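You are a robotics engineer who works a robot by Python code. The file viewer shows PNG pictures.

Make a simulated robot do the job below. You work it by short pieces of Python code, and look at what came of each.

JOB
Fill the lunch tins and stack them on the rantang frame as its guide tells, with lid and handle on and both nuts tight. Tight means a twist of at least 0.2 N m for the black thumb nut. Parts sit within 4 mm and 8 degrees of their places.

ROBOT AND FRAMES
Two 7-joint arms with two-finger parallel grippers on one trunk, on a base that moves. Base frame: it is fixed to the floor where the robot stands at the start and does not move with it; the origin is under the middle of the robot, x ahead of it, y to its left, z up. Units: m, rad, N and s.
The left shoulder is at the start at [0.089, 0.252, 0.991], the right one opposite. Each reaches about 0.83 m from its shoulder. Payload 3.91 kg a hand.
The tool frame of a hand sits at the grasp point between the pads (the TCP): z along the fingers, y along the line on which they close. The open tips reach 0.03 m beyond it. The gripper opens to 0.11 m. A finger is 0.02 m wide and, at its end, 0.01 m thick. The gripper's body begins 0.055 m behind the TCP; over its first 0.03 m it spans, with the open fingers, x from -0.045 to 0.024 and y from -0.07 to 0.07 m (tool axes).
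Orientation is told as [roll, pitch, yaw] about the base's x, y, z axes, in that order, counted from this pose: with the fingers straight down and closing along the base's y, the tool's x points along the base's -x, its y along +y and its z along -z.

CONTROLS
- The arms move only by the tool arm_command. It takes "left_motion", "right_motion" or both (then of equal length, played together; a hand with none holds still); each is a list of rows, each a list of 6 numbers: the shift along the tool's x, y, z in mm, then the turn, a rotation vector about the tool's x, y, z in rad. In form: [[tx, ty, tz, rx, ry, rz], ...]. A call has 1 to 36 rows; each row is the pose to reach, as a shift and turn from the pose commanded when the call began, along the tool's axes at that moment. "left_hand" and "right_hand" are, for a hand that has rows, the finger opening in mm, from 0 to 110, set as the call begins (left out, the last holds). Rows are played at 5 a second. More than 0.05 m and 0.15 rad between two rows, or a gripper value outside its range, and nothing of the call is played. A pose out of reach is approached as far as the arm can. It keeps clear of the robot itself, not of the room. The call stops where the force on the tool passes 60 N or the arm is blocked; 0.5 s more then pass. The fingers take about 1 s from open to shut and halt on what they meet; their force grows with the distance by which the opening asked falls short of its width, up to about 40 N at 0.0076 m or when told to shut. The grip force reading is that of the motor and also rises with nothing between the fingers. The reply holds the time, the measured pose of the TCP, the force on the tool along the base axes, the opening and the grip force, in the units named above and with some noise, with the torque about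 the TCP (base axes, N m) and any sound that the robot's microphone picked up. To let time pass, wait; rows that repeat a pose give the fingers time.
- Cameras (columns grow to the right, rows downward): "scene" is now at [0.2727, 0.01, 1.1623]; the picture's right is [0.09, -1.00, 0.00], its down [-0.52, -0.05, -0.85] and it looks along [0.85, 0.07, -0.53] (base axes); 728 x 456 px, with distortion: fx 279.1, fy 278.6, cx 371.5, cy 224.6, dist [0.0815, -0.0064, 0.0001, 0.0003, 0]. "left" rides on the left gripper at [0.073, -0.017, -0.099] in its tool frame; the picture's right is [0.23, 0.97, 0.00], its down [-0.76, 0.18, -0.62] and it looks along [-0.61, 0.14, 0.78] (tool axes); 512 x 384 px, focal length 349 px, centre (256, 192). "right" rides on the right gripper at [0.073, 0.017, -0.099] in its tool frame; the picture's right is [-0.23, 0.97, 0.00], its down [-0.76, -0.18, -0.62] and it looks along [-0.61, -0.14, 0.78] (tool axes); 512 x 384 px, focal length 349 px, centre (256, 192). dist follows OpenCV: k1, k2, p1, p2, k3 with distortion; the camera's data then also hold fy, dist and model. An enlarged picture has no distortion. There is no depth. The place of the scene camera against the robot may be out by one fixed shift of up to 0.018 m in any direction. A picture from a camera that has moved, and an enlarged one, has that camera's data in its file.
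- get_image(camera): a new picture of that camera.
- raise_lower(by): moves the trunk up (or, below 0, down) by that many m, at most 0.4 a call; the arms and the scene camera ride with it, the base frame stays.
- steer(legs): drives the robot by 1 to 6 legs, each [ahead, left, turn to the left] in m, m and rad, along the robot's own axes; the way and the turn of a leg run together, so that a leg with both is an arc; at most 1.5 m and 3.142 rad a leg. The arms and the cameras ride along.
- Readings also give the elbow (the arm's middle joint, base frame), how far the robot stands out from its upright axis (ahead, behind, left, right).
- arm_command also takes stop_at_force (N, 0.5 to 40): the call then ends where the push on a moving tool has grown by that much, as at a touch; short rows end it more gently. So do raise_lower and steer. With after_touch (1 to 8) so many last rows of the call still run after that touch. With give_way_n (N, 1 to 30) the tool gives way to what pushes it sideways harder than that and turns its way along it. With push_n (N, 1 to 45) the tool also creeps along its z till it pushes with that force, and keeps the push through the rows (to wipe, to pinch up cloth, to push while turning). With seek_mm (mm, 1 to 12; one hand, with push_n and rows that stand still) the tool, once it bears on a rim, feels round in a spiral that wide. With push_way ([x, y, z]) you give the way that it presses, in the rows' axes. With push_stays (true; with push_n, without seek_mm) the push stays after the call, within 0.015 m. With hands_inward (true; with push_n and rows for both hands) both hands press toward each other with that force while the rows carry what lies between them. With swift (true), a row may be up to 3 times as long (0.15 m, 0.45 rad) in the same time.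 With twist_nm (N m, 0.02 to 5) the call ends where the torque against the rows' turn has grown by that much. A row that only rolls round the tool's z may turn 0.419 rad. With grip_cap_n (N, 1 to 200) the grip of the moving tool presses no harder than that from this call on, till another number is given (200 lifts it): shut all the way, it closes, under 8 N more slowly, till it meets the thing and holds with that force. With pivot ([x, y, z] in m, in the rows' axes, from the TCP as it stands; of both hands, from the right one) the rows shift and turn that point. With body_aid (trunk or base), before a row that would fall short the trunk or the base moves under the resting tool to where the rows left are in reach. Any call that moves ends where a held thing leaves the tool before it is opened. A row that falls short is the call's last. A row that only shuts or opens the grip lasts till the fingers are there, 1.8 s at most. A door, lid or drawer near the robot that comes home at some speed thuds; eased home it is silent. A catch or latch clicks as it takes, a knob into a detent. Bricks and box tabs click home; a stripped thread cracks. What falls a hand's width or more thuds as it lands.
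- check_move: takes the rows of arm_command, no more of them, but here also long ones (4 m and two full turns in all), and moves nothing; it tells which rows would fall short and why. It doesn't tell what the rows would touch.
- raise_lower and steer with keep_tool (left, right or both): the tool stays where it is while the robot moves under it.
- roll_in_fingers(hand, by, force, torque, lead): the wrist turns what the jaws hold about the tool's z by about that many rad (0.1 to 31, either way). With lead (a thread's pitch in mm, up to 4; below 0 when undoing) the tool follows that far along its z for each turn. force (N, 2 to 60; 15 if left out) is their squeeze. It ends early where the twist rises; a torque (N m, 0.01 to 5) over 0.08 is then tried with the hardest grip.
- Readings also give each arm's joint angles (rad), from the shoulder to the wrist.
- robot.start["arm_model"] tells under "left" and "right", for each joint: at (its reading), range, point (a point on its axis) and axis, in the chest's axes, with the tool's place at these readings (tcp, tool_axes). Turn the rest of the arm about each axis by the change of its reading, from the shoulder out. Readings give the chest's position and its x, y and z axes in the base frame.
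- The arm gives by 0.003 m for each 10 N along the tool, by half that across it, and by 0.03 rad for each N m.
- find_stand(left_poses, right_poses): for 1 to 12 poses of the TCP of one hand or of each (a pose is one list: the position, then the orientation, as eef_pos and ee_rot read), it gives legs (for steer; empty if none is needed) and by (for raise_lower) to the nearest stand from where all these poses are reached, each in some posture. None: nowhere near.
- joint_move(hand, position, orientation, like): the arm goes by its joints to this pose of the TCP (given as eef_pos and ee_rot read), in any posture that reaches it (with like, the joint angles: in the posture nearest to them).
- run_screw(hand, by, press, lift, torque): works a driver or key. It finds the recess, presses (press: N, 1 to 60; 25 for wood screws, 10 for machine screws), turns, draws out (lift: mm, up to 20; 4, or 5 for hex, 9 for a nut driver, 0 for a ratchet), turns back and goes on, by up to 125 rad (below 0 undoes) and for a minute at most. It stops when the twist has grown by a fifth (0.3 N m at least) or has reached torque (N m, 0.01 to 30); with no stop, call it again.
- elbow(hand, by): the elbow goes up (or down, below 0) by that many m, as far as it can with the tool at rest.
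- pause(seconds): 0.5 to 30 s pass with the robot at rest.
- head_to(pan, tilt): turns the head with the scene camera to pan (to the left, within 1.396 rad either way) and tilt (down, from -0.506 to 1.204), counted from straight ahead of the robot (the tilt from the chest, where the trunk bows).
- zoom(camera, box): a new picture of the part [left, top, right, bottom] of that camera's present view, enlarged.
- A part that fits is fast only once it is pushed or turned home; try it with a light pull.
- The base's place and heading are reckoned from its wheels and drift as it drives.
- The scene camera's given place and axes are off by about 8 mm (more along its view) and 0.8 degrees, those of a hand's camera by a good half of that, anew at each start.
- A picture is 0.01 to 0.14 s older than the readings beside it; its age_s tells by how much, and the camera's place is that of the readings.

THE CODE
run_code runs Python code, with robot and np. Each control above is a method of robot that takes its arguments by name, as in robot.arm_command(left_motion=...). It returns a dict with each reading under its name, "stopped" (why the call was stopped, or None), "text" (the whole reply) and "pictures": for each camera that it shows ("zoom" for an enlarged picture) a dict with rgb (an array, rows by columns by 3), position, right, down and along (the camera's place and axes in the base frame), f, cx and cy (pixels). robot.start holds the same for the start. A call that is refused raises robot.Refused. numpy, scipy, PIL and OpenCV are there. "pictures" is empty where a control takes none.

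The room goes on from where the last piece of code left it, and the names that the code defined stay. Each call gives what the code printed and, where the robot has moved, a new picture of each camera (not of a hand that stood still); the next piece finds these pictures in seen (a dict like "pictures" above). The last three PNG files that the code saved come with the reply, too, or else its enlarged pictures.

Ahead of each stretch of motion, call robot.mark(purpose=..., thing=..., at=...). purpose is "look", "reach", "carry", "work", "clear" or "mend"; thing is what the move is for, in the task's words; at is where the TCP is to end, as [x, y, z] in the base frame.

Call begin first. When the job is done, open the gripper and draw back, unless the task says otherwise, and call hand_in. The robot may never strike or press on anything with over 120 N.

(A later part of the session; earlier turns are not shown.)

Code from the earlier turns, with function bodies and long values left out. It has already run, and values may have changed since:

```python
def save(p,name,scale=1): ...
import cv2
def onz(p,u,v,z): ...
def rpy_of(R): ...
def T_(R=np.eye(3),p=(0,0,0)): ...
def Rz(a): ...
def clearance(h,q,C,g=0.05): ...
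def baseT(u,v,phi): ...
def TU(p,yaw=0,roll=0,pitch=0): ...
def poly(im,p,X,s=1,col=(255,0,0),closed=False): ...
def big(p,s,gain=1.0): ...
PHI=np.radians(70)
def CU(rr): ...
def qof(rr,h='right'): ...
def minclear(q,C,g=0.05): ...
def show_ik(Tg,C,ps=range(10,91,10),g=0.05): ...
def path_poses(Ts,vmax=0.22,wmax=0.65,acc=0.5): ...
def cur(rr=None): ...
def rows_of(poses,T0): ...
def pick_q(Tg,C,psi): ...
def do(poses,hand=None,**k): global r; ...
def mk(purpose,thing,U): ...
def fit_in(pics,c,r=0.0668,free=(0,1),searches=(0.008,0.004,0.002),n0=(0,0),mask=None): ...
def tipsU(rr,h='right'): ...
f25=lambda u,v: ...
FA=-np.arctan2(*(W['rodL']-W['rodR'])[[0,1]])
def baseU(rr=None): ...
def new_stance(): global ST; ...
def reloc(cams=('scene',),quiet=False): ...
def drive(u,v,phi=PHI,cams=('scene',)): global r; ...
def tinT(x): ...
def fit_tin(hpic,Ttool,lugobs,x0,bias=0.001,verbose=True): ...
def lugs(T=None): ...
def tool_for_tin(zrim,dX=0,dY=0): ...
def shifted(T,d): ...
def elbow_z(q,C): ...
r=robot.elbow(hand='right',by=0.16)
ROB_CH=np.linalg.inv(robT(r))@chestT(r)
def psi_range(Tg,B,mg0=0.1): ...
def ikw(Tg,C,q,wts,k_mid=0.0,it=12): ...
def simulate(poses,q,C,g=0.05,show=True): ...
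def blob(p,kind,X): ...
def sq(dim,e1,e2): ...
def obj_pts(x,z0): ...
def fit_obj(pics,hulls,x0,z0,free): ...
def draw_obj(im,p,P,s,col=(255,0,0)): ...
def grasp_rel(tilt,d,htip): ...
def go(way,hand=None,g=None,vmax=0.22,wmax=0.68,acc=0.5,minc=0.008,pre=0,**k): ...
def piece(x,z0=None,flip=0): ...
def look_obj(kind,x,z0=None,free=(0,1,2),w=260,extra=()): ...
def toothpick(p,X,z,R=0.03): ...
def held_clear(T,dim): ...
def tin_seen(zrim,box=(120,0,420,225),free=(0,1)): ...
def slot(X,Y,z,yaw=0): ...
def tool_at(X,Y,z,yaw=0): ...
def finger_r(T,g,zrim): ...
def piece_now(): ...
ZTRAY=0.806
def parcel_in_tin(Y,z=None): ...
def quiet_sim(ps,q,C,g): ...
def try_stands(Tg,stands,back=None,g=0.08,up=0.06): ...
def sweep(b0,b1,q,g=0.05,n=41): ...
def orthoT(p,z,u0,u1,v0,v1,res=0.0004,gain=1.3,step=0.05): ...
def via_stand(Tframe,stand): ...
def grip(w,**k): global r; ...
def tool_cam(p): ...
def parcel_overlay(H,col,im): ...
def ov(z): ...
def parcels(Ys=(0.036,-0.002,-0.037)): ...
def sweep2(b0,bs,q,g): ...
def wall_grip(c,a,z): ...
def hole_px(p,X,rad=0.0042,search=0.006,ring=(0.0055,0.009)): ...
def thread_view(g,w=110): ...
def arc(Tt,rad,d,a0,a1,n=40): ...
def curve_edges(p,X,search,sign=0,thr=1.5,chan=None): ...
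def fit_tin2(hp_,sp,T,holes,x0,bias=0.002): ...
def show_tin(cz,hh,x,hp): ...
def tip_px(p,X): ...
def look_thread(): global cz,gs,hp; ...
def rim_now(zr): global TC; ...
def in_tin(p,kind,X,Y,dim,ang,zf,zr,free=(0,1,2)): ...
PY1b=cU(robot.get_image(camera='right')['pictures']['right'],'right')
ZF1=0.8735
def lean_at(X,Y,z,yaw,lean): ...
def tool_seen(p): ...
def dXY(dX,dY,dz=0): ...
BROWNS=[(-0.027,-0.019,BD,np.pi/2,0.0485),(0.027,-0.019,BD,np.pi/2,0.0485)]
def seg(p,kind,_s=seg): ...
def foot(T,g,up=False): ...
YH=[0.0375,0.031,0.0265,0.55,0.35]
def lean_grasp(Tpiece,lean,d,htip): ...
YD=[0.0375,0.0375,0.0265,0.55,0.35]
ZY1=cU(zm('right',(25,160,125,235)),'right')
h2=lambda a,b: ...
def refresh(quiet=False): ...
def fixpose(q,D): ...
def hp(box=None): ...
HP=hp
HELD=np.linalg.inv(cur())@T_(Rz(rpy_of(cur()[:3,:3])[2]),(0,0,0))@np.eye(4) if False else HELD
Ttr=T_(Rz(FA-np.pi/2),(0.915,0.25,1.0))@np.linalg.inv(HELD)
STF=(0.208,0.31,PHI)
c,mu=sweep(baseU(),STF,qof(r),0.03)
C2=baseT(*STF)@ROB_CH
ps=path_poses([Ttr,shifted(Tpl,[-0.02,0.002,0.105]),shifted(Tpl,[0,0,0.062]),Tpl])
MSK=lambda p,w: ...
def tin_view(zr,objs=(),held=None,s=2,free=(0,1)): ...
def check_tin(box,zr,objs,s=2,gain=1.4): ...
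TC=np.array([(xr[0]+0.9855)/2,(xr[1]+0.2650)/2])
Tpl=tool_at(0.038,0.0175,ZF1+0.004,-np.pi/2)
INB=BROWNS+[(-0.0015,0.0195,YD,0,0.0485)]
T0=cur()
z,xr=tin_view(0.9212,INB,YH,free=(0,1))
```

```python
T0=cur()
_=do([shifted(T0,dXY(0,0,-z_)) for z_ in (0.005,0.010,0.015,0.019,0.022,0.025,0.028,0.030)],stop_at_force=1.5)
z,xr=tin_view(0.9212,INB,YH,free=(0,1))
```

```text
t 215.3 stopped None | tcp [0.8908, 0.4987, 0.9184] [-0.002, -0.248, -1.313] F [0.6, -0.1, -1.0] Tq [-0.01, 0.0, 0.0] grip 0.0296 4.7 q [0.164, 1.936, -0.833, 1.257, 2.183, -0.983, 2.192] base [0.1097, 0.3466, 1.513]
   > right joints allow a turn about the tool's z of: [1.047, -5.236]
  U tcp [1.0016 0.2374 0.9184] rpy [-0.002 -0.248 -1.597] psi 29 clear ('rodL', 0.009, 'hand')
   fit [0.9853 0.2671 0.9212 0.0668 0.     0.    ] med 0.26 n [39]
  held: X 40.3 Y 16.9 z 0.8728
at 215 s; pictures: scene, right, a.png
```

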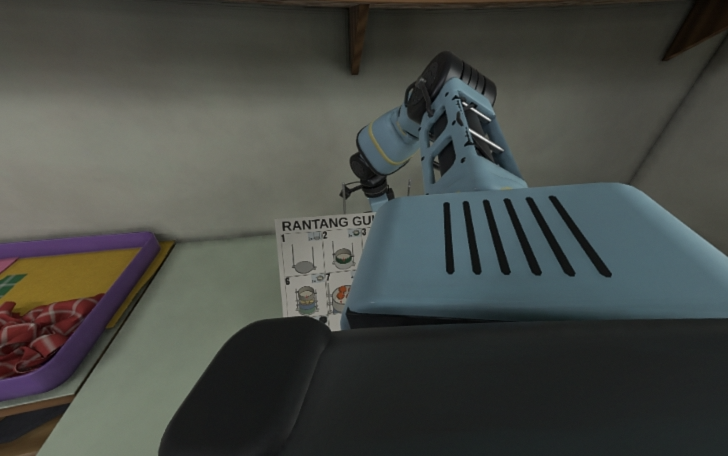

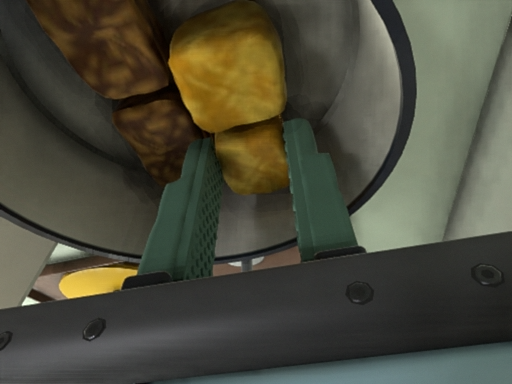

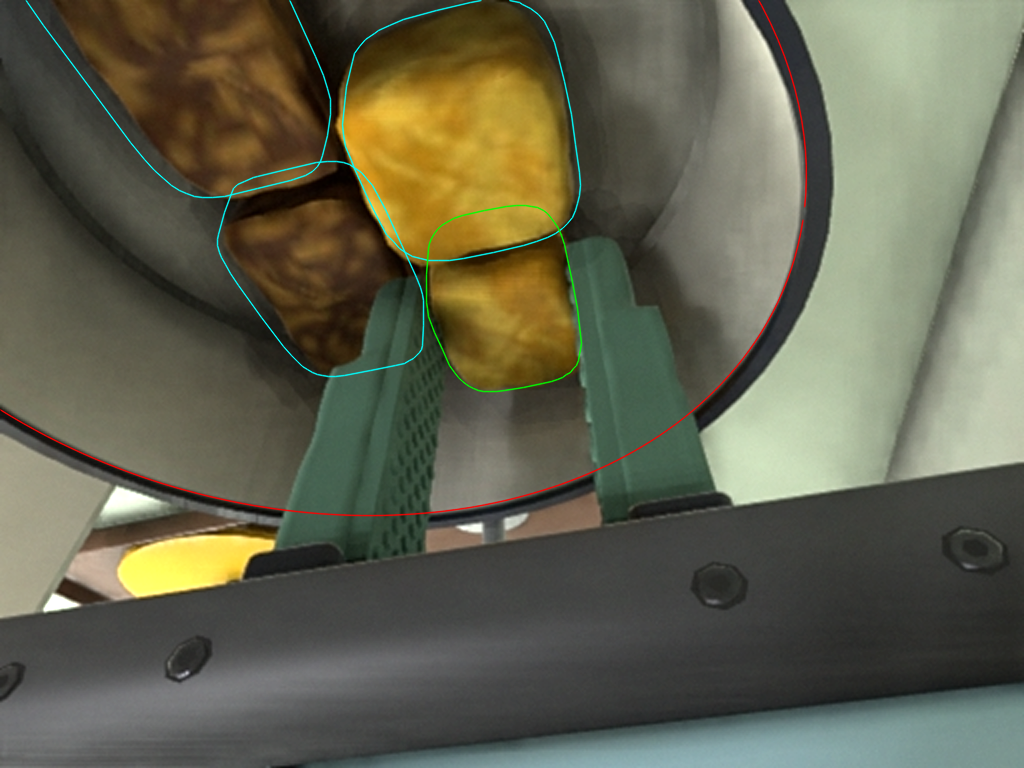

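```python
h=blob(ZY1,'yellow',[0.682,-0.59,0.82])
for a0 in(0.0,0.4,0.8,1.2):
    x=fit_obj([ZY1],[h],[0.682,-0.59,a0,*YD],ZTRAY,(0,1,2))
im=big(ZY1,1,1.4); draw_obj(im,ZY1,obj_pts(x,ZTRAY),1)
im2=big(PY1b,1,1.3); draw_obj(im2,PY1b,obj_pts(x,ZTRAY),1)
save(np.hstack([im,im2]),'a.png')
print(onz(PY1b,218,90,0.83),onz(PY1b,312,93,0.83))
```

```text
obj [ 0.6856 -0.585   0.0778  0.0375  0.0375  0.0265  0.55    0.35  ] med 0.47 max 8.4
   obj [ 0.6856 -0.585   0.0779  0.0375  0.0375  0.0265  0.55    0.35  ] med 0.47 max 8.4
   obj [ 0.6856 -0.585   0.0779  0.0375  0.0375  0.0265  0.55    0.35  ] med 0.47 max 8.4
   obj [ 0.6856 -0.585   1.6487  0.0375  0.0375  0.0265  0.55    0.35  ] med 0.47 max 8.4
[ 0.6979 -0.5986  0.83  ] [ 0.6934 -0.5687  0.83  ]
at 215 s; pictures: a.png
```

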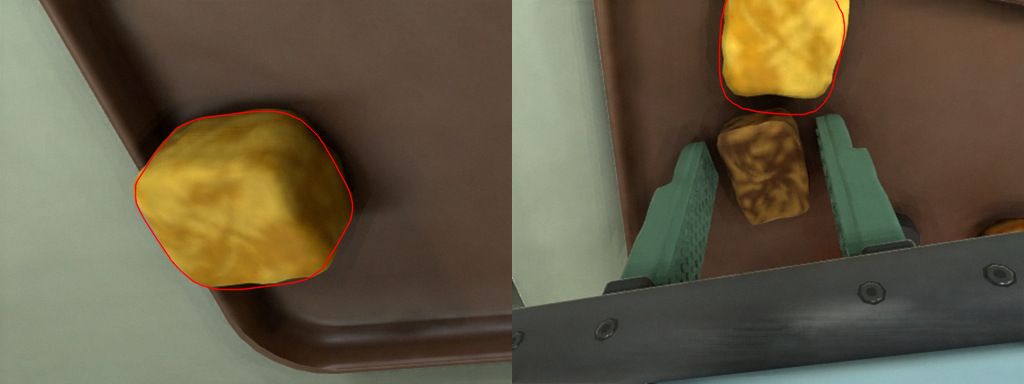

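```python
for ψ in(-84,6):
    Tg1=lean_grasp(T_(Rz(np.radians(ψ)),(0.683,-0.586,ZTRAY)),np.radians(-14),-0.005,0.014)
    for v,phi in((-0.05,40),(0.0,35),(-0.1,35),(-0.1,30)):
        print(ψ,v,phi); show_ik(Tg1,baseT(0.2,v,np.radians(phi))@ROB_CH,range(20,61,20),0.048)
```

```text
-84 -0.05 40
 psi 20 [ 1.15  2.01 -2.06  1.32  2.82 -0.83  0.67] mg 0.04 ('wall', 0.021, 'wrist')
 psi 40 [ 1.53  2.11 -2.12  1.32  2.39 -0.94  0.91] mg 0.45 ('wall', 0.021, 'wrist')
 psi 60 [ 1.85  2.22 -2.1   1.32  2.04 -1.12  1.07] mg 0.35 ('wall', 0.021, 'wrist')
-84 0.0 35
 psi 20 [ 1.1   1.87 -2.    1.1   2.85 -0.96  0.61] mg 0.01 ('wall', 0.021, 'wrist')
 psi 40 [ 1.56  1.96 -2.13  1.1   2.45 -1.05  0.81] mg 0.41 ('wall', 0.021, 'wrist')
 psi 60 [ 1.92  2.05 -2.15  1.1   2.1  -1.19  0.94] mg 0.42 ('wall', 0.021, 'wrist')
-84 -0.1 35
 psi 20 [ 0.75  1.98 -1.64  1.54  2.8  -0.67  0.81] mg 0.06 ('wall', 0.021, 'wrist')
 psi 40 [ 1.31  2.03 -1.89  1.54  2.33 -0.81  1.12] mg 0.54 ('wall', 0.012, 'fore')
 psi 60 [ 1.76  2.12 -2.03  1.54  1.98 -1.02  1.29] mg 0.45 ('wall', 0.007, 'fore')
-84 -0.1 30
 psi 20 [ 0.44  1.95 -1.3   1.55  2.81 -0.66  0.85] mg 0.05 ('wall', 0.021, 'fore')
 psi 40 [ 1.1   1.93 -1.66  1.55  2.33 -0.8   1.16] mg 0.53 ('wall', 0.009, 'fore')
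 psi 60 [ 1.71  1.99 -1.97  1.55  1.98 -1.01  1.34] mg 0.58 ('wall', 0.003, 'fore')
6 -0.05 40
 psi 20 [ 0.84  1.95 -1.73  1.41  2.36 -0.82 -0.39] mg 0.50 ('wall', 0.078, 'hand')
 psi 40 [ 1.37  2.01 -1.95  1.41  2.   -1.01 -0.22] mg 0.56 ('wall', 0.078, 'hand')
 psi 60 [ 1.8   2.1  -2.06  1.41  1.71 -1.24 -0.15] mg 0.47 ('wall', 0.073, 'fore')
6 0.0 35
 psi 20 [ 0.66  1.85 -1.54  1.22  2.43 -0.91 -0.51] mg 0.43 ('wall', 0.078, 'hand')
 psi 40 [ 1.33  1.88 -1.89  1.22  2.06 -1.07 -0.35] mg 0.68 ('wall', 0.078, 'hand')
 psi 60 [ 1.85  1.96 -2.09  1.22  1.75 -1.27 -0.28] mg 0.48 ('wall', 0.078, 'hand')
6 -0.1 35
 psi 20 [ 0.36  1.96 -1.22  1.59  2.32 -0.75 -0.19] mg 0.54 ('wall', 0.076, 'fore')
 psi 40 [ 1.03  1.92 -1.59  1.59  1.96 -0.96 -0.01] mg 0.65 ('wall', 0.062, 'fore')
 psi 60 [ 1.69  1.97 -1.95  1.59  1.69 -1.21  0.07] mg 0.60 ('wall', 0.053, 'fore')
6 -0.1 30
 psi 20 [ 0.03  1.98 -0.86  1.57  2.34 -0.76 -0.16] mg 0.52 ('wall', 0.074, 'fore')
 psi 40 [ 0.65  1.85 -1.19  1.57  1.98 -0.97  0.02] mg 0.72 ('wall', 0.059, 'fore')
 psi 60 [ 1.57  1.83 -1.83  1.57  1.71 -1.21  0.1 ] mg 0.73 ('wall', 0.045, 'fore')
at 215 s; pictures: none, as the robot has not moved
```

```python
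T0=cur(); Tt=TU((0.92,0.262,1.04),np.radians(0))
mk('clear','yellow piece (tofu) 2',Tt)
Ta=shifted(T0,[0,0,0.002])
way=[Ta,shifted(T0,[0,0,0.035]),shifted(T0,[0,0,0.085]),TU((0.975,0.25,1.03),np.radians(-66),0,np.radians(-8)),Tt]
ps=[Ta,Ta]+path_poses(way,vmax=0.2,wmax=0.7)
q=simulate(ps,qof(r),CU(r),0.04); print(len(ps)); t=robot.check_move(right_motion=rows_of(ps,T0))['text']; print(t)
if t.startswith('every'): _=do(ps,hand=39.5)
```

```text
sim end q [ 1.02  2.2  -1.15  1.72  2.03 -1.17  0.77] psi 56 worst ('rodL', 0.009, 'hand', 0) joint margin 0.36
18
every row is in reach
t 219.3 stopped None | tcp [0.8064, 0.5007, 1.0397] [-0.005, 0.0, 0.293] F [1.0, 0.6, 1.3] Tq [-0.01, 0.0, 0.01] grip 0.0394 0.1 q [0.904, 2.229, -1.124, 1.719, 2.11, -1.1, 0.719] base [0.1097, 0.3466, 1.513]
   > right joints allow a turn about the tool's z of: [2.793, -3.84]
  U tcp [0.9211 0.263  1.0397] rpy [-0.005  0.     0.009] psi 50 clear ('guide', 0.059, 'hand')
at 219 s; pictures: scene, right
```

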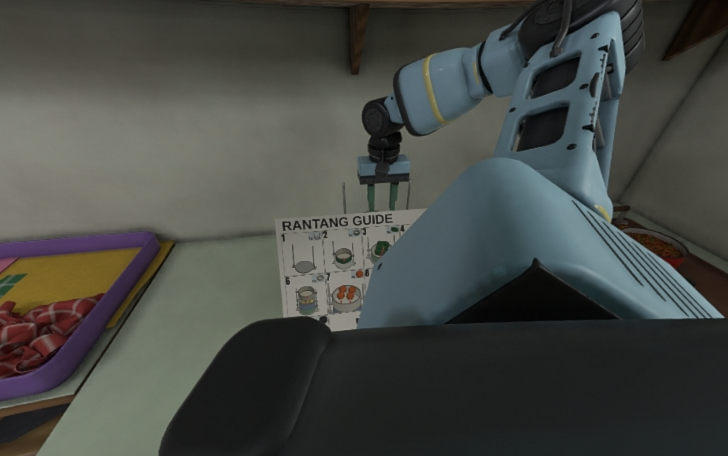

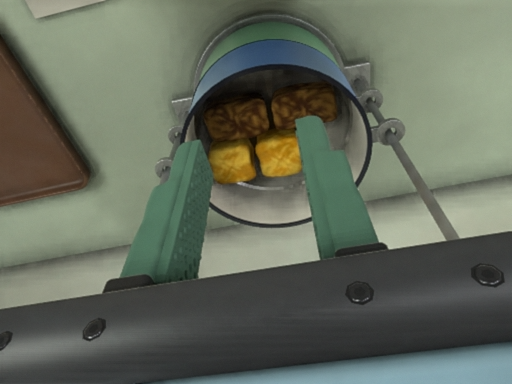

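```python
INB=BROWNS+[(0.0,0.0175,YD,0,0.0485),(0.039,0.0175,YD,0,0.0485)]
z,xr=check_tin((165,55,395,228),0.9215,INB)
Tg1=lean_grasp(T_(Rz(np.radians(6)),(0.683,-0.586,ZTRAY)),np.radians(-14),-0.005,0.014)
try_stands(Tg1,[(-0.08,42),(-0.03,38),(0.0,35)],g=0.05)
st=(0.195,-0.04,np.radians(38)); sweep(baseU(),st,qof(r),0.04)
```

```text
fit [0.9852 0.2661 0.9205 0.0668 0.     0.    ] med 0.12 n [98]
-0.08 42 rows 10 psi 36 -> 54 True margin 0.25 0.25 clear 0.072 q4 1.55 from [ 0.82 -0.46]
-0.03 38 rows 11 psi 37 -> 57 True margin 0.31 0.32 clear 0.078 q4 1.38 from [ 0.79 -0.45]
0.0 35 rows 11 psi 37 -> 58 True margin 0.33 0.36 clear 0.078 q4 1.27 from [ 0.76 -0.45]
 sweep worst ('rodR', 0.038, 'hand') [0.929 0.153 1.039] max base u 0.228 tool end [ 0.775 -0.461  1.039]
at 219 s; pictures: a.png
```

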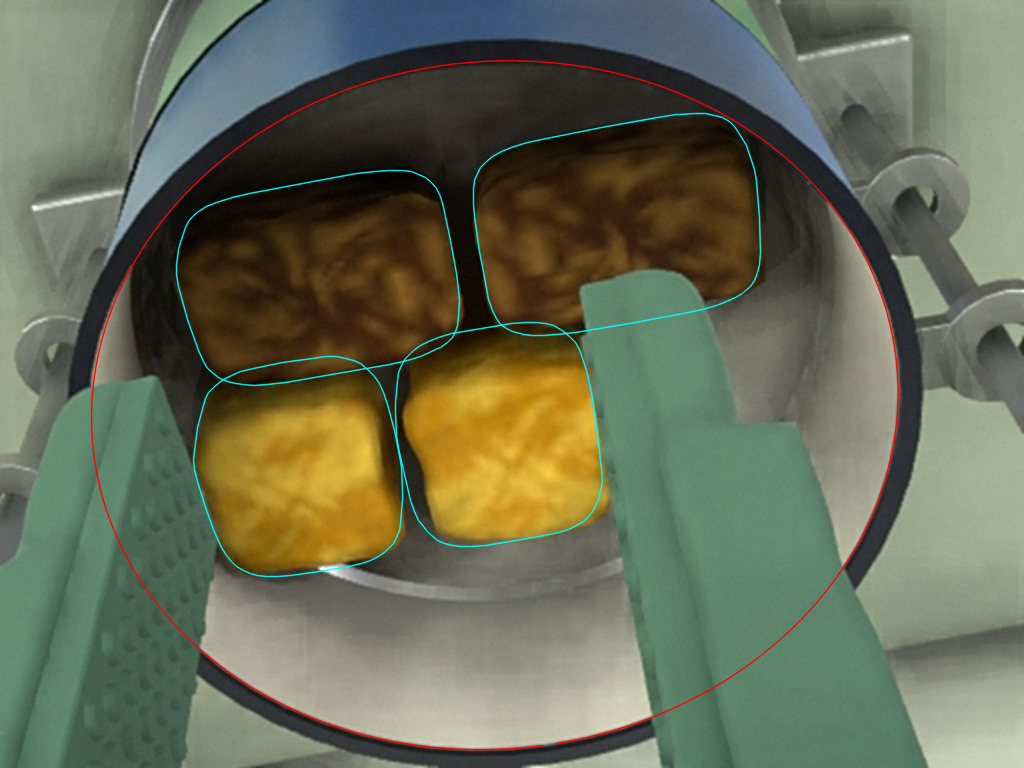

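```python
mk('reach','yellow piece (tofu) 3',Tg1)
gs=drive(*st)
PT5=HP()
Tp=shifted(Tg1,-0.05*Tg1[:3,2])
_=go([shifted(Tp,[0.025,0.03,0.06]),Tp],hand=50)
zy=HP((150,30,370,195))
h=blob(zy,'yellow',[0.683,-0.586,0.82])
xy_=fit_obj([zy],[h],[0.683,-0.586,np.radians(6),*YD],ZTRAY,(0,1,2,3,4))
im=big(zy,2,1.3); draw_obj(im,zy,obj_pts(xy_,ZTRAY),2); cv2.polylines(im,[(h*2).astype(np.int32)],True,(0,255,255),1); save(im,'a.png')
```

```text
leg [-0.2966 -0.1962 -0.5653]
t 222.1 stopped None | tcp [0.863, -0.2417, 1.0389] [-0.004, 0.003, -0.281] F [0.1, 0.2, -0.6] Tq [-0.01, 0.02, 0.0] grip 0.0394 0.0 q [0.904, 2.229, -1.124, 1.716, 2.112, -1.101, 0.717] base [0.1899, 0.0069, 0.942]
scene S122 card matches 16
rms 0.42 n 16 bad []
('st', 19) [ 2.9 12.4 20.2] +- [1.1 1.6 2.2]
  base [ 0.1908 -0.0348  0.6622]
  U tcp [ 0.7691 -0.4596  1.0389] rpy [-0.004  0.003 -0.561] psi 50 clear ('shelf', 0.157, 'wrist')
 plan 10 rows, worst ('wall', 0.079, 'hand') psi 40 
t 225.0 stopped None | tcp [0.8373, -0.3762, 0.9022] [-0.001, 0.242, 0.382] F [-0.2, -0.4, -0.5] Tq [0.0, 0.02, 0.0] grip 0.0505 0.0 q [1.063, 1.988, -1.642, 1.36, 2.133, -1.084, -0.284] base [0.1899, 0.0067, 0.942]
   > right joints allow a turn about the tool's z of: [3.665, -2.793]
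  U tcp [ 0.7072 -0.5818  0.9022] rpy [-0.001  0.242  0.102] psi 38 clear ('wall', 0.081, 'hand')
   obj [ 0.6812 -0.5822  0.0582  0.0387  0.0385  0.0265  0.55    0.35  ] med 0.3 max 1.2
at 225 s; pictures: scene, right, left, a.png
```

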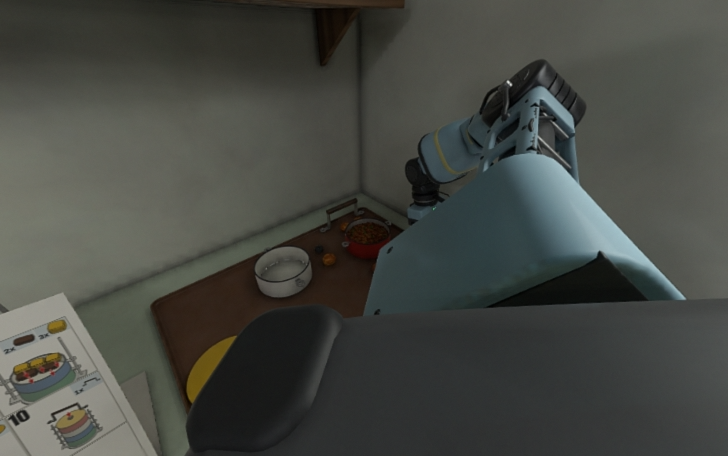

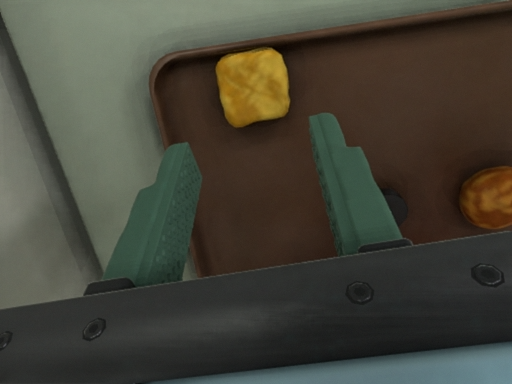

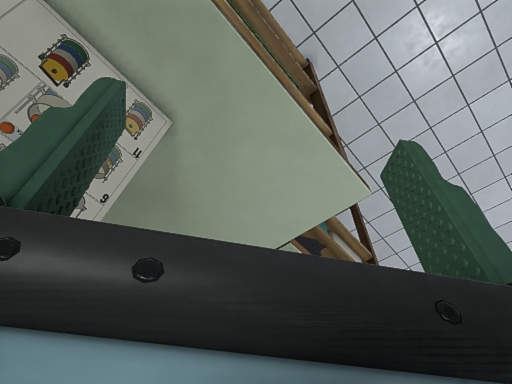

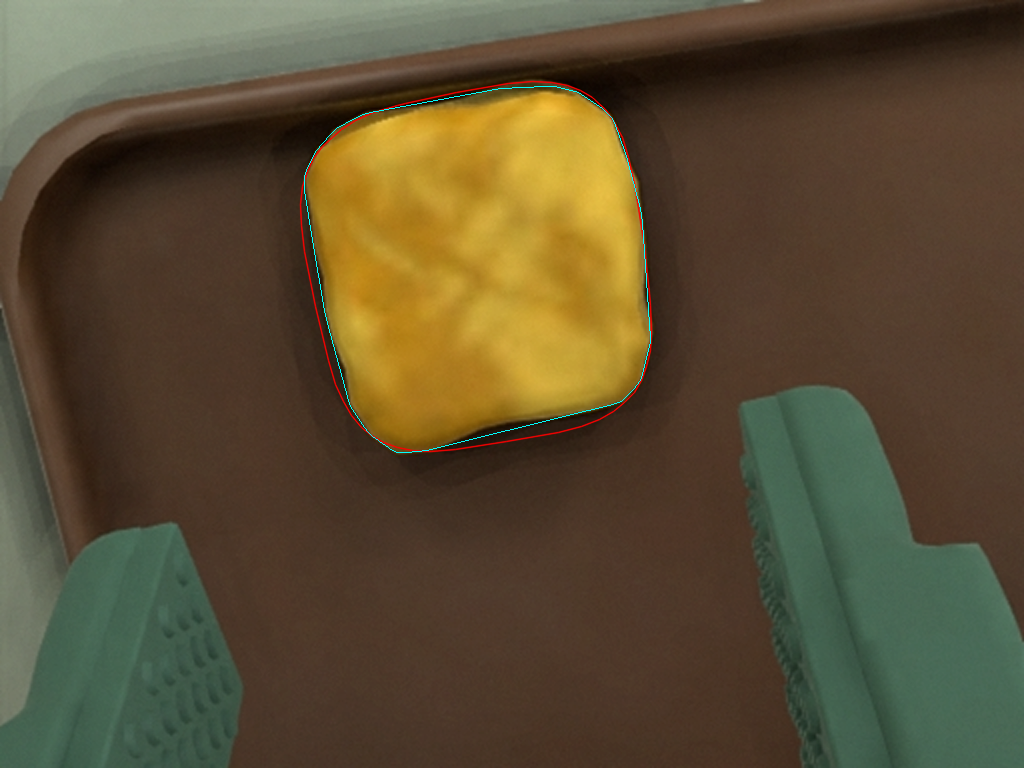

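```python
Tg1=lean_grasp(T_(Rz(xy_[2]+0.01),(xy_[0],xy_[1],ZTRAY)),np.radians(-14),-0.005,0.0145)
mk('reach','yellow piece (tofu) 3',Tg1)
_=go([shifted(Tg1,-0.022*Tg1[:3,2]),Tg1],vmax=0.12,g=0.05,hand=47)
zb=HP((130,60,400,262)); h=blob(zb,'yellow',[xy_[0],xy_[1],0.82]); xg=fit_obj([zb],[h],xy_,ZTRAY,(0,1,2))
im=big(zb,2,1.3); draw_obj(im,zb,obj_pts(xg,ZTRAY),2); save(im,'a.png')
H_=np.linalg.inv(cur())@T_(Rz(xg[2]),(xg[0],xg[1],ZTRAY)); print(H_)
if abs(H_[1,3])<0.003:
    grip(0,grip_cap_n=5.5)
    if r['right_finger_force']<3: grip(0)
```

```text
plan 4 rows, worst ('wall', 0.081, 'hand') psi 32 
t 226.6 stopped None | tcp [0.8218, -0.3794, 0.852] [0.001, 0.243, 0.348] F [-0.4, -0.5, 0.0] Tq [-0.02, 0.03, 0.0] grip 0.0469 0.1 q [1.079, 1.915, -1.782, 1.34, 2.187, -0.955, -0.281] base [0.1899, 0.0067, 0.942]
   > right joints allow a turn about the tool's z of: [3.665, -2.793]
  U tcp [ 0.6915 -0.5806  0.852 ] rpy [0.001 0.243 0.068] psi 31 clear ('wall', 0.08, 'hand')
   obj [ 0.6802 -0.5815  0.0471  0.0387  0.0385  0.0265  0.55    0.35  ] med 0.33 max 2.1
[[-0.9704 -0.0205  0.2406 -0.0001]
 [-0.0208  0.9998  0.001  -0.0002]
 [-0.2406 -0.0041 -0.9706  0.0474]
 [ 0.      0.      0.      1.    ]]
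t 228.0 stopped None | tcp [0.8217, -0.3794, 0.8521] [0.001, 0.242, 0.348] F [1.0, -0.8, 1.9] Tq [-0.01, 0.04, -0.03] grip 0.0324 3.4 q [1.079, 1.913, -1.782, 1.34, 2.187, -0.955, -0.281] base [0.1899, 0.0067, 0.942]
   > right joints allow a turn about the tool's z of: [3.665, -2.793]
at 228 s; pictures: scene, right, a.png
```

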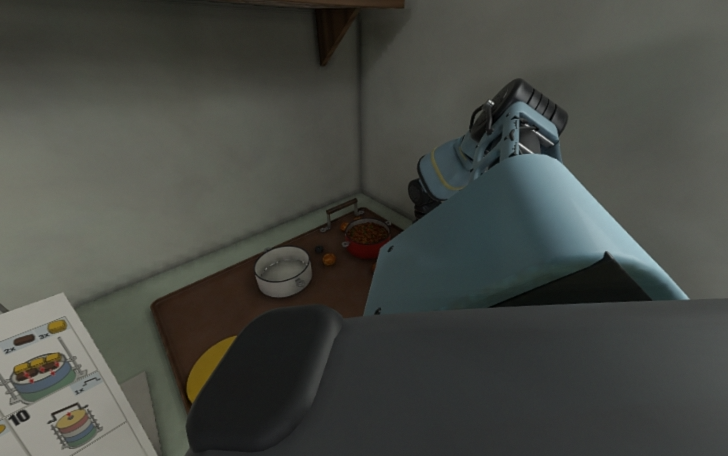

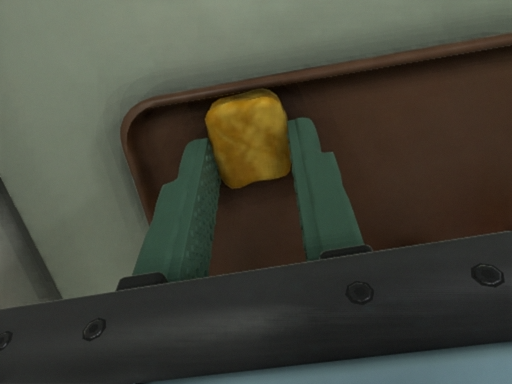

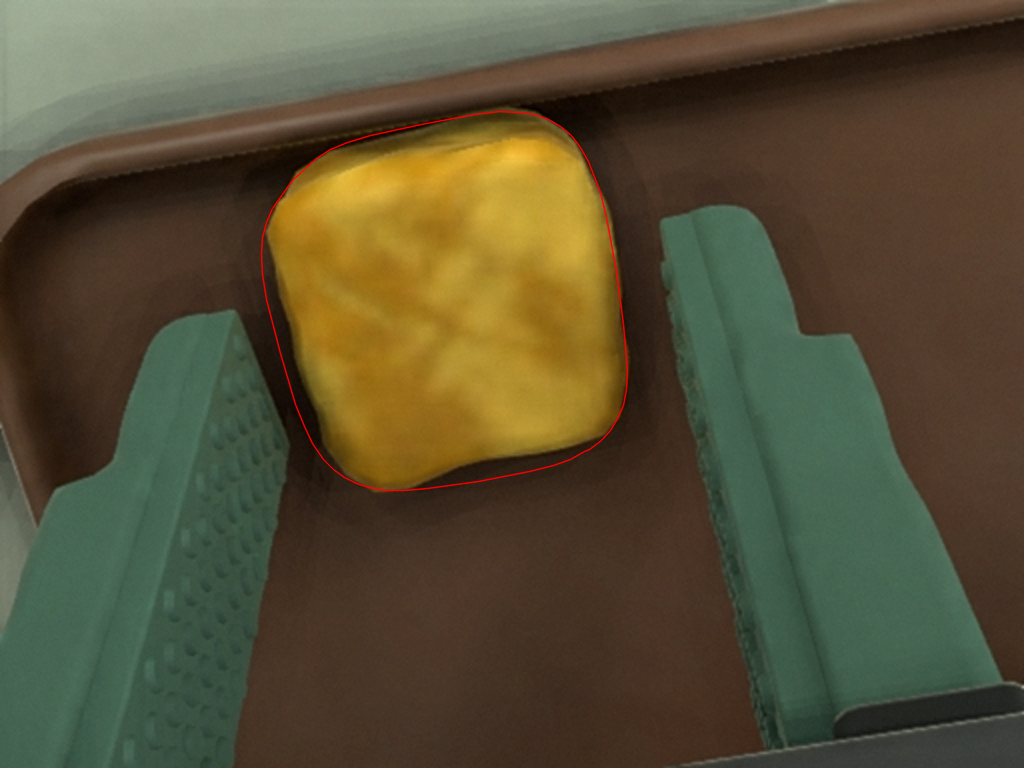

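```python
HELD=np.linalg.inv(cur())@T_(Rz(xg[2]+0.02),(xg[0],xg[1],ZTRAY)); HELD[1,3]=0; print(HELD)
TC=np.array([0.9855,0.2655])
Tpl=tool_at(-0.0395,0.0175,ZF1+0.002,-np.pi/2); print(Tpl[:3,3],rpy_of(Tpl[:3,:3]),finger_r(Tpl,0.039,0.9215))
Ttr=T_(Rz(np.radians(-60)),(0.915,0.275,0.995))@np.linalg.inv(HELD)
STF=(0.205,0.31,PHI); Tv=via_stand(Ttr,STF); T0=cur()
Tm=T_(Rz(np.radians(-30)),(0.70,-0.56,0.90))@np.linalg.inv(HELD)
way=[shifted(T0,[0.002,0,0.03]),Tm,Tv]
ps=path_poses([T0]+way,wmax=0.7); print(len(ps)); q=simulate(ps,qof(r),CU(r),0.03); sweep(baseU(),STF,q,0.03)
way2=[shifted(Tpl,[-0.02,-0.004,0.112]),shifted(Tpl,[0,0,0.075]),shifted(Tpl,[0,0,0.03])]
q2=simulate(path_poses([Ttr]+way2),q,baseT(*STF)@ROB_CH,0.03)
print(robot.check_move(right_motion=rows_of(ps+[via_stand(T,STF) for T in way2+[Tpl]],T0))['text'])
```

```text
[[-0.9709 -0.001   0.2396 -0.0001]
 [-0.0008  1.      0.001   0.    ]
 [-0.2396  0.0007 -0.9709  0.0475]
 [ 0.      0.      0.      1.    ]]
[1.0037 0.2933 0.9216] [ 0.001   0.242  -1.5952] 0.0668
15
 sim end q [ 0.97  2.2  -1.2   1.6   2.38 -1.13  1.54] psi 51 worst ('wall', 0.075, 'wrist', 5) joint margin 0.36
 sweep worst ('rodR', 0.024, 'hand') [0.925 0.174 1.041] max base u 0.223 tool end [0.921 0.267 1.041]
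 sim end q [ 0.95  1.9  -1.23  1.29  2.3  -0.97  2.02] psi 52 worst ('rodL', 0.012, 'hand', 8) joint margin 0.37
every row is in reach
at 228 s; pictures: scene
```

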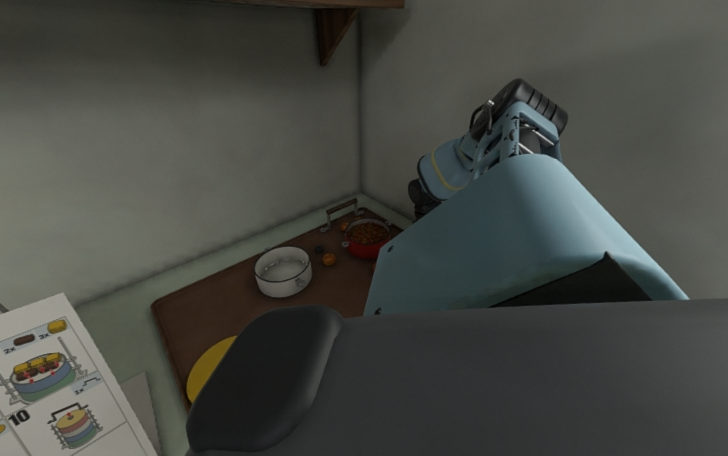

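```python
mk('carry','yellow piece (tofu) 3',Tpl)
_=go(way,g=0.03,wmax=0.7)
zb=HP((130,60,400,262)); im=big(zb,2,1.3); Th=cur()@HELD; draw_obj(im,zb,(sq(YH[:3],*YH[3:])+[0,0,YH[2]/2])@Th[:3,:3].T+Th[:3,3],2,(0,255,0)); save(im,'b.png')
c,mu=sweep(baseU(),STF,qof(r),0.03)
if c>0.015 and r['right_grip_width']>0.024: gs=drive(*STF)
```

```text
plan 15 rows, worst ('wall', 0.075, 'wrist') psi 51 
t 231.5 stopped None | tcp [0.867, -0.2361, 1.0398] [-0.004, 0.243, -1.321] F [0.3, -0.7, -0.9] Tq [0.02, -0.02, 0.0] grip 0.0288 5.5 q [0.852, 2.222, -1.19, 1.593, 2.489, -1.079, 1.456] base [0.1899, 0.0067, 0.942]
   > right joints allow a turn about the tool's z of: [1.745, -4.712]
  U tcp [ 0.7745 -0.4553  1.0398] rpy [-0.004  0.243 -1.601] psi 45 clear ('wall', 0.149, 'fore')
 sweep worst ('rodR', 0.022, 'hand') [0.927 0.174 1.039] max base u 0.223 tool end [0.923 0.267 1.039]
leg [0.2912 0.1939 0.5595]
t 234.2 stopped None | tcp [0.8114, 0.4989, 1.0384] [-0.005, 0.244, -0.761] F [0.5, -0.2, -0.9] Tq [0.01, 0.0, 0.0] grip 0.0288 5.1 q [0.85, 2.222, -1.19, 1.593, 2.489, -1.079, 1.456] base [0.1119, 0.342, 1.506]
scene S123 card matches 48
rms 0.42 n 48 bad []
('st', 20) [ 4.4  8.4 23.3] +- [1.  1.1 1.5]
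  base [0.2077 0.3052 1.2293]
  U tcp [0.9235 0.265  1.0384] rpy [-0.005  0.244 -1.038] psi 44 clear ('rodR', 0.056, 'hand')
at 234 s; pictures: scene, right, left, b.png
```

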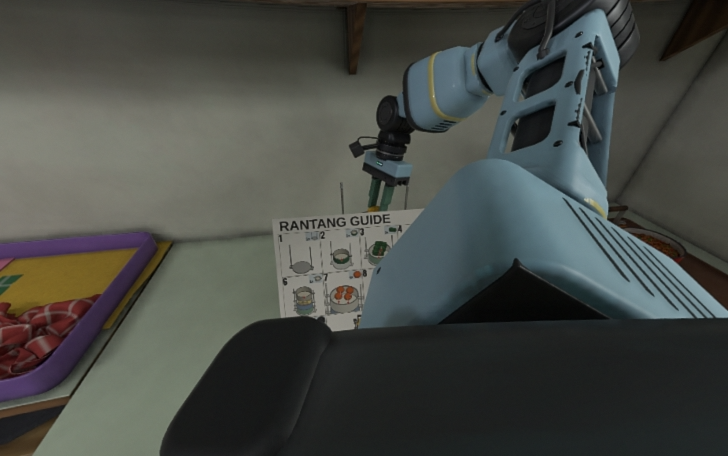

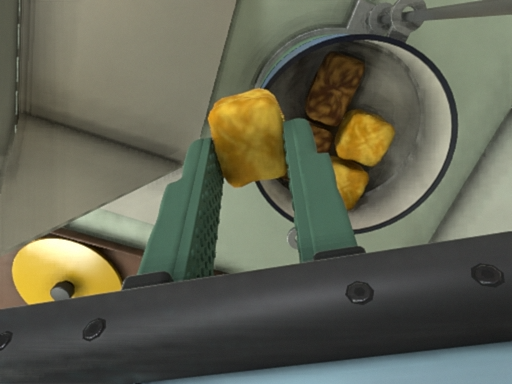

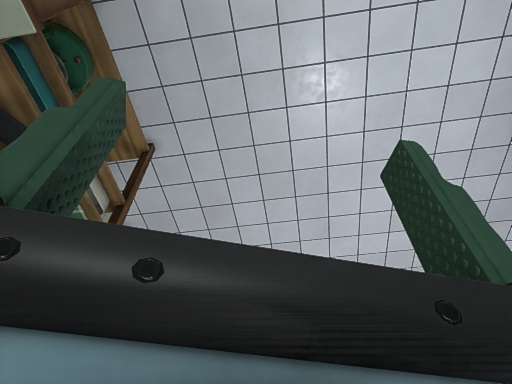

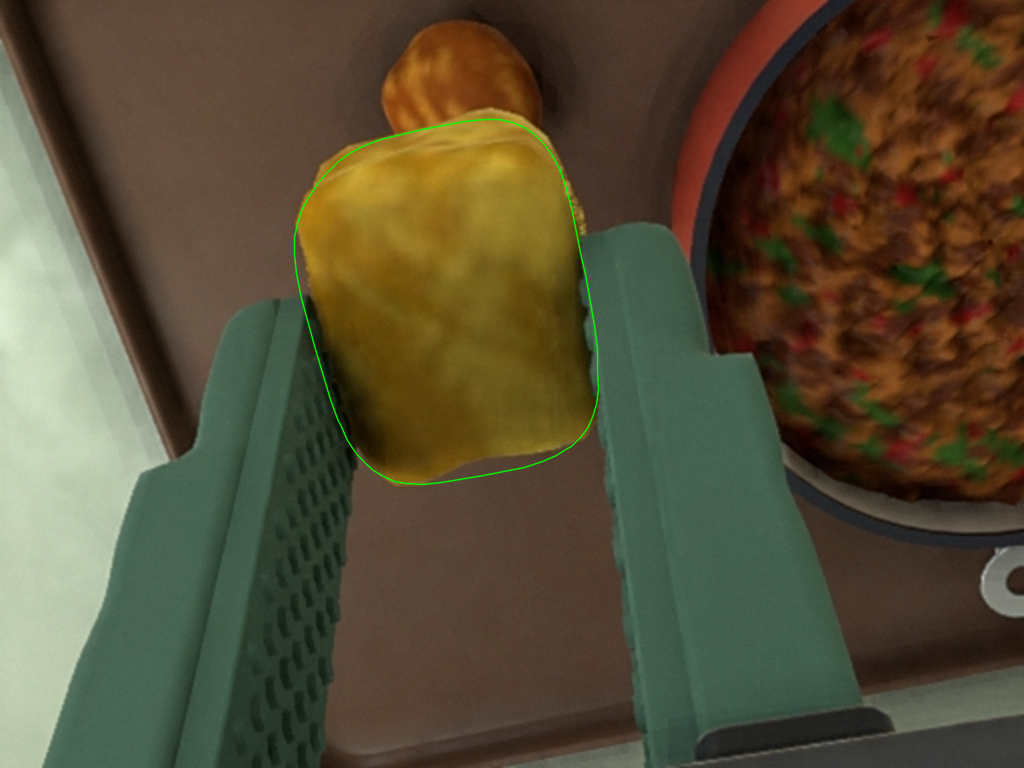

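```python
HELD[0,3]+=0.0005
INB=BROWNS+[(-0.0015,0.018,YD,0,0.0485),(0.039,0.0175,YD,0,0.0485)]
z,xr=check_tin((240,20,480,245),0.921,INB)
TC=np.array([(xr[0]+0.9855)/2,(xr[1]+0.2652)/2])
Tpl=tool_at(-0.040,0.0175,ZF1+0.002,-np.pi/2)
_=go([shifted(Tpl,[-0.018,-0.004,0.108]),shifted(Tpl,[0,0,0.075]),shifted(Tpl,[0,0,0.048])],vmax=0.15,g=0.03,minc=0.007)
z,xr=tin_view(0.9212,INB,YH,free=(0,1,2))
```

```text
fit [0.9854 0.267  0.9209 0.0668 0.     0.    ] med 0.07 n [110]
 plan 8 rows, worst ('rodL', 0.023, 'hand') psi 51 
t 236.2 stopped None | tcp [0.8823, 0.547, 0.9704] [0.003, 0.24, -1.321] F [0.2, 0.7, -0.5] Tq [0.0, -0.02, -0.02] grip 0.0288 5.5 q [0.764, 1.957, -1.124, 1.309, 2.414, -0.949, 1.981] base [0.1118, 0.3422, 1.506]
   > right joints allow a turn about the tool's z of: [1.222, -5.061]
  U tcp [1.0048 0.2919 0.9704] rpy [ 0.003  0.24  -1.598] psi 46 clear ('rodL', 0.024, 'hand')
   fit [0.9862 0.2652 0.9197 0.0668 0.     0.    ] med 0.12 n [64]
  held: X -38.8 Y 18.1 z 0.9244
at 236 s; pictures: scene, right, a.png
```

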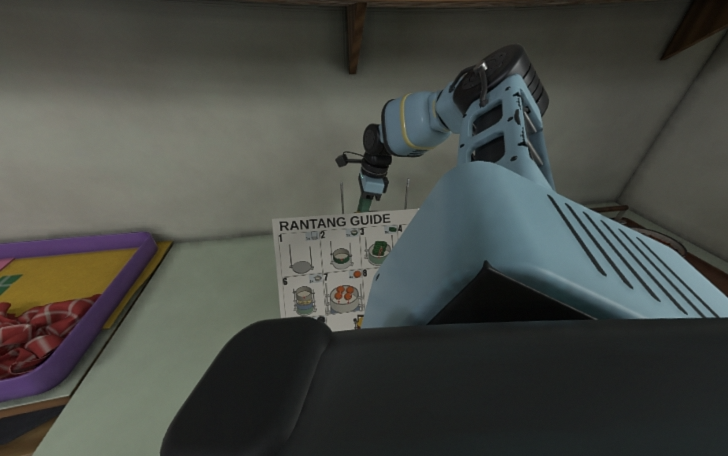

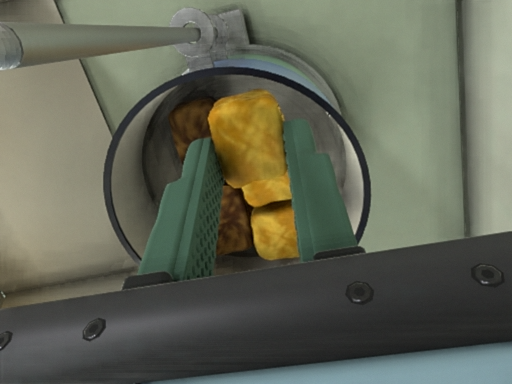

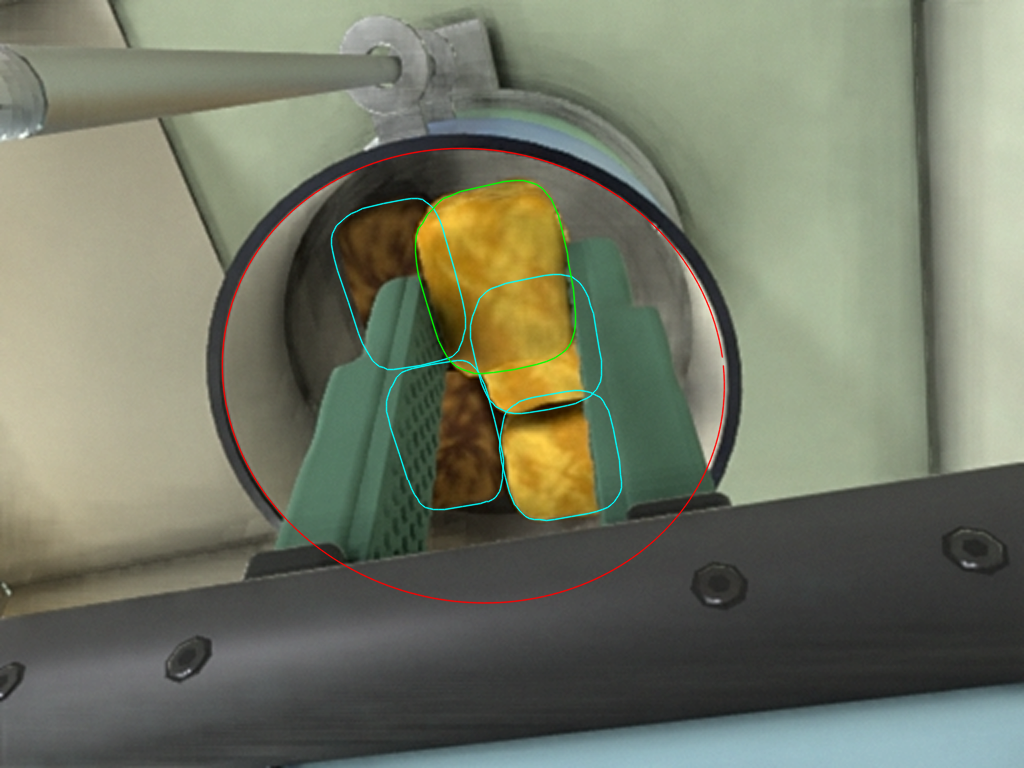

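```python
T0=cur()
_=do([shifted(T0,dXY(-0.0012,-0.001,-z_)) for z_ in (0.005,0.010,0.015,0.020,0.025,0.030,0.035,0.040,0.044,0.047,0.050,0.052)],stop_at_force=1.5)
z,xr=tin_view(0.92,INB,YH,free=(0,1,2))
```

```text
t 239.4 stopped stopped in row 12 (right hand): the force on the tool changed by as much as was asked; the commanded pose now lies on the row's line, as far along as the tool got | tcp [0.8798, 0.5502, 0.9183] [0.003, 0.24, -1.321] F [-0.9, -0.6, 0.4] Tq [0.03, 0.01, 0.0] grip 0.0288 5.4 q [0.759, 1.868, -1.182, 1.281, 2.41, -0.862, 1.962] base [0.1118, 0.3422, 1.506]
   > right joints allow a turn about the tool's z of: [1.222, -5.061]
   > stopped in row 12 (right hand): the force on the tool changed by as much as was asked; the commanded pose now lies on the row's line, as far along as the tool got
  U tcp [1.0033 0.2957 0.9183] rpy [ 0.003  0.24  -1.598] psi 45 clear ('rodL', 0.007, 'hand')
   fit [0.9864 0.2668 0.9199 0.0668 0.     0.    ] med 0.09 n [46]
  held: X -40.9 Y 16.3 z 0.8723
at 239 s; pictures: scene, right, a.png
```

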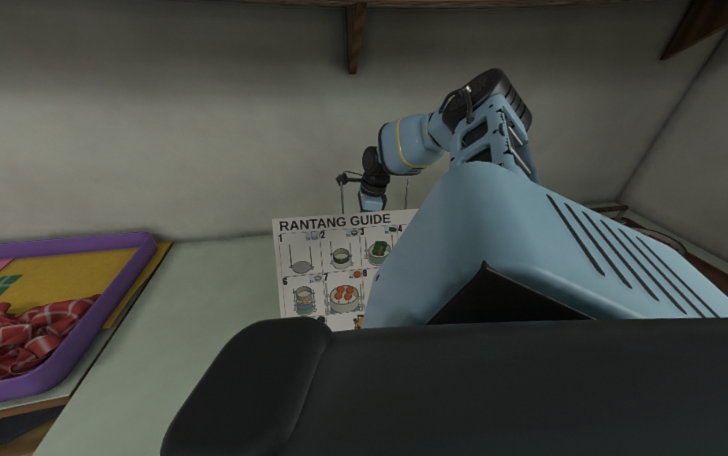

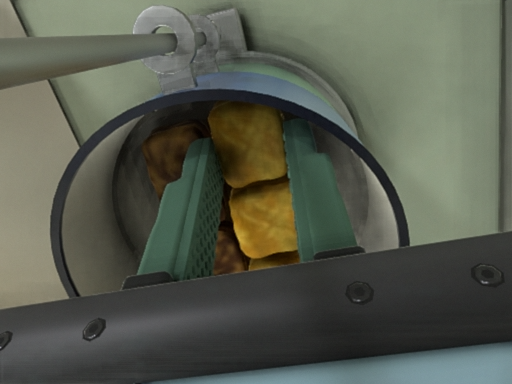

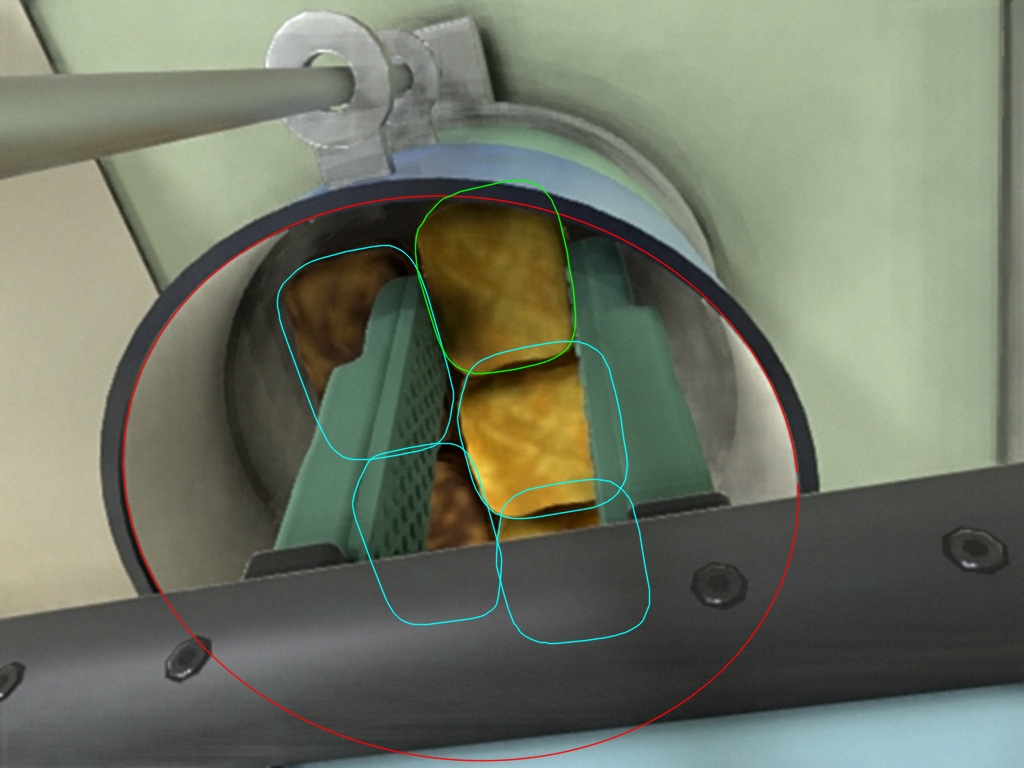

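```python
T0=cur(); Tt=TU((0.92,0.262,1.04),np.radians(0))
mk('clear','yellow piece (tofu) 3',Tt)
Ta=shifted(T0,dXY(0.0005,0.001,0.002))
way=[Ta,shifted(Ta,[0,0,0.033]),shifted(Ta,[0,0,0.068]),TU((0.975,0.28,1.02),np.radians(-62),0,np.radians(8)),Tt]
ps=[Ta,Ta]+path_poses(way,vmax=0.2,wmax=0.7)
q=simulate(ps,qof(r),CU(r),0.04); print(len(ps)); t=robot.check_move(right_motion=rows_of(ps,T0))['text']; print(t)
if t.startswith('every'): _=do(ps,hand=39)
INB=BROWNS+[(0.0,0.0175,YD,0,0.0485),(0.039,0.0175,YD,0,0.0485),(-0.039,0.0175,YD,0,0.0485)]
z,xr=check_tin((165,55,395,228),0.9215,INB)
```

```text
sim end q [ 1.13  2.17 -1.16  1.73  1.96 -1.24  0.81] psi 61 worst ('rodL', 0.008, 'hand', 0) joint margin 0.40
18
every row is in reach
t 243.5 stopped None | tcp [0.8085, 0.4933, 1.0405] [0.002, -0.001, 0.277] F [-0.4, 0.2, 0.1] Tq [-0.03, 0.02, 0.0] grip 0.0392 0.0 q [1.004, 2.21, -1.138, 1.728, 2.047, -1.157, 0.761] base [0.1118, 0.3422, 1.506]
   > right joints allow a turn about the tool's z of: [2.793, -3.84]
  U tcp [0.9192 0.2604 1.0405] rpy [ 0.002 -0.001  0.   ] psi 55 clear ('guide', 0.061, 'hand')
   fit [0.985  0.2672 0.9205 0.0668 0.     0.    ] med 0.13 n [99]
at 243 s; pictures: scene, right, a.png
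```

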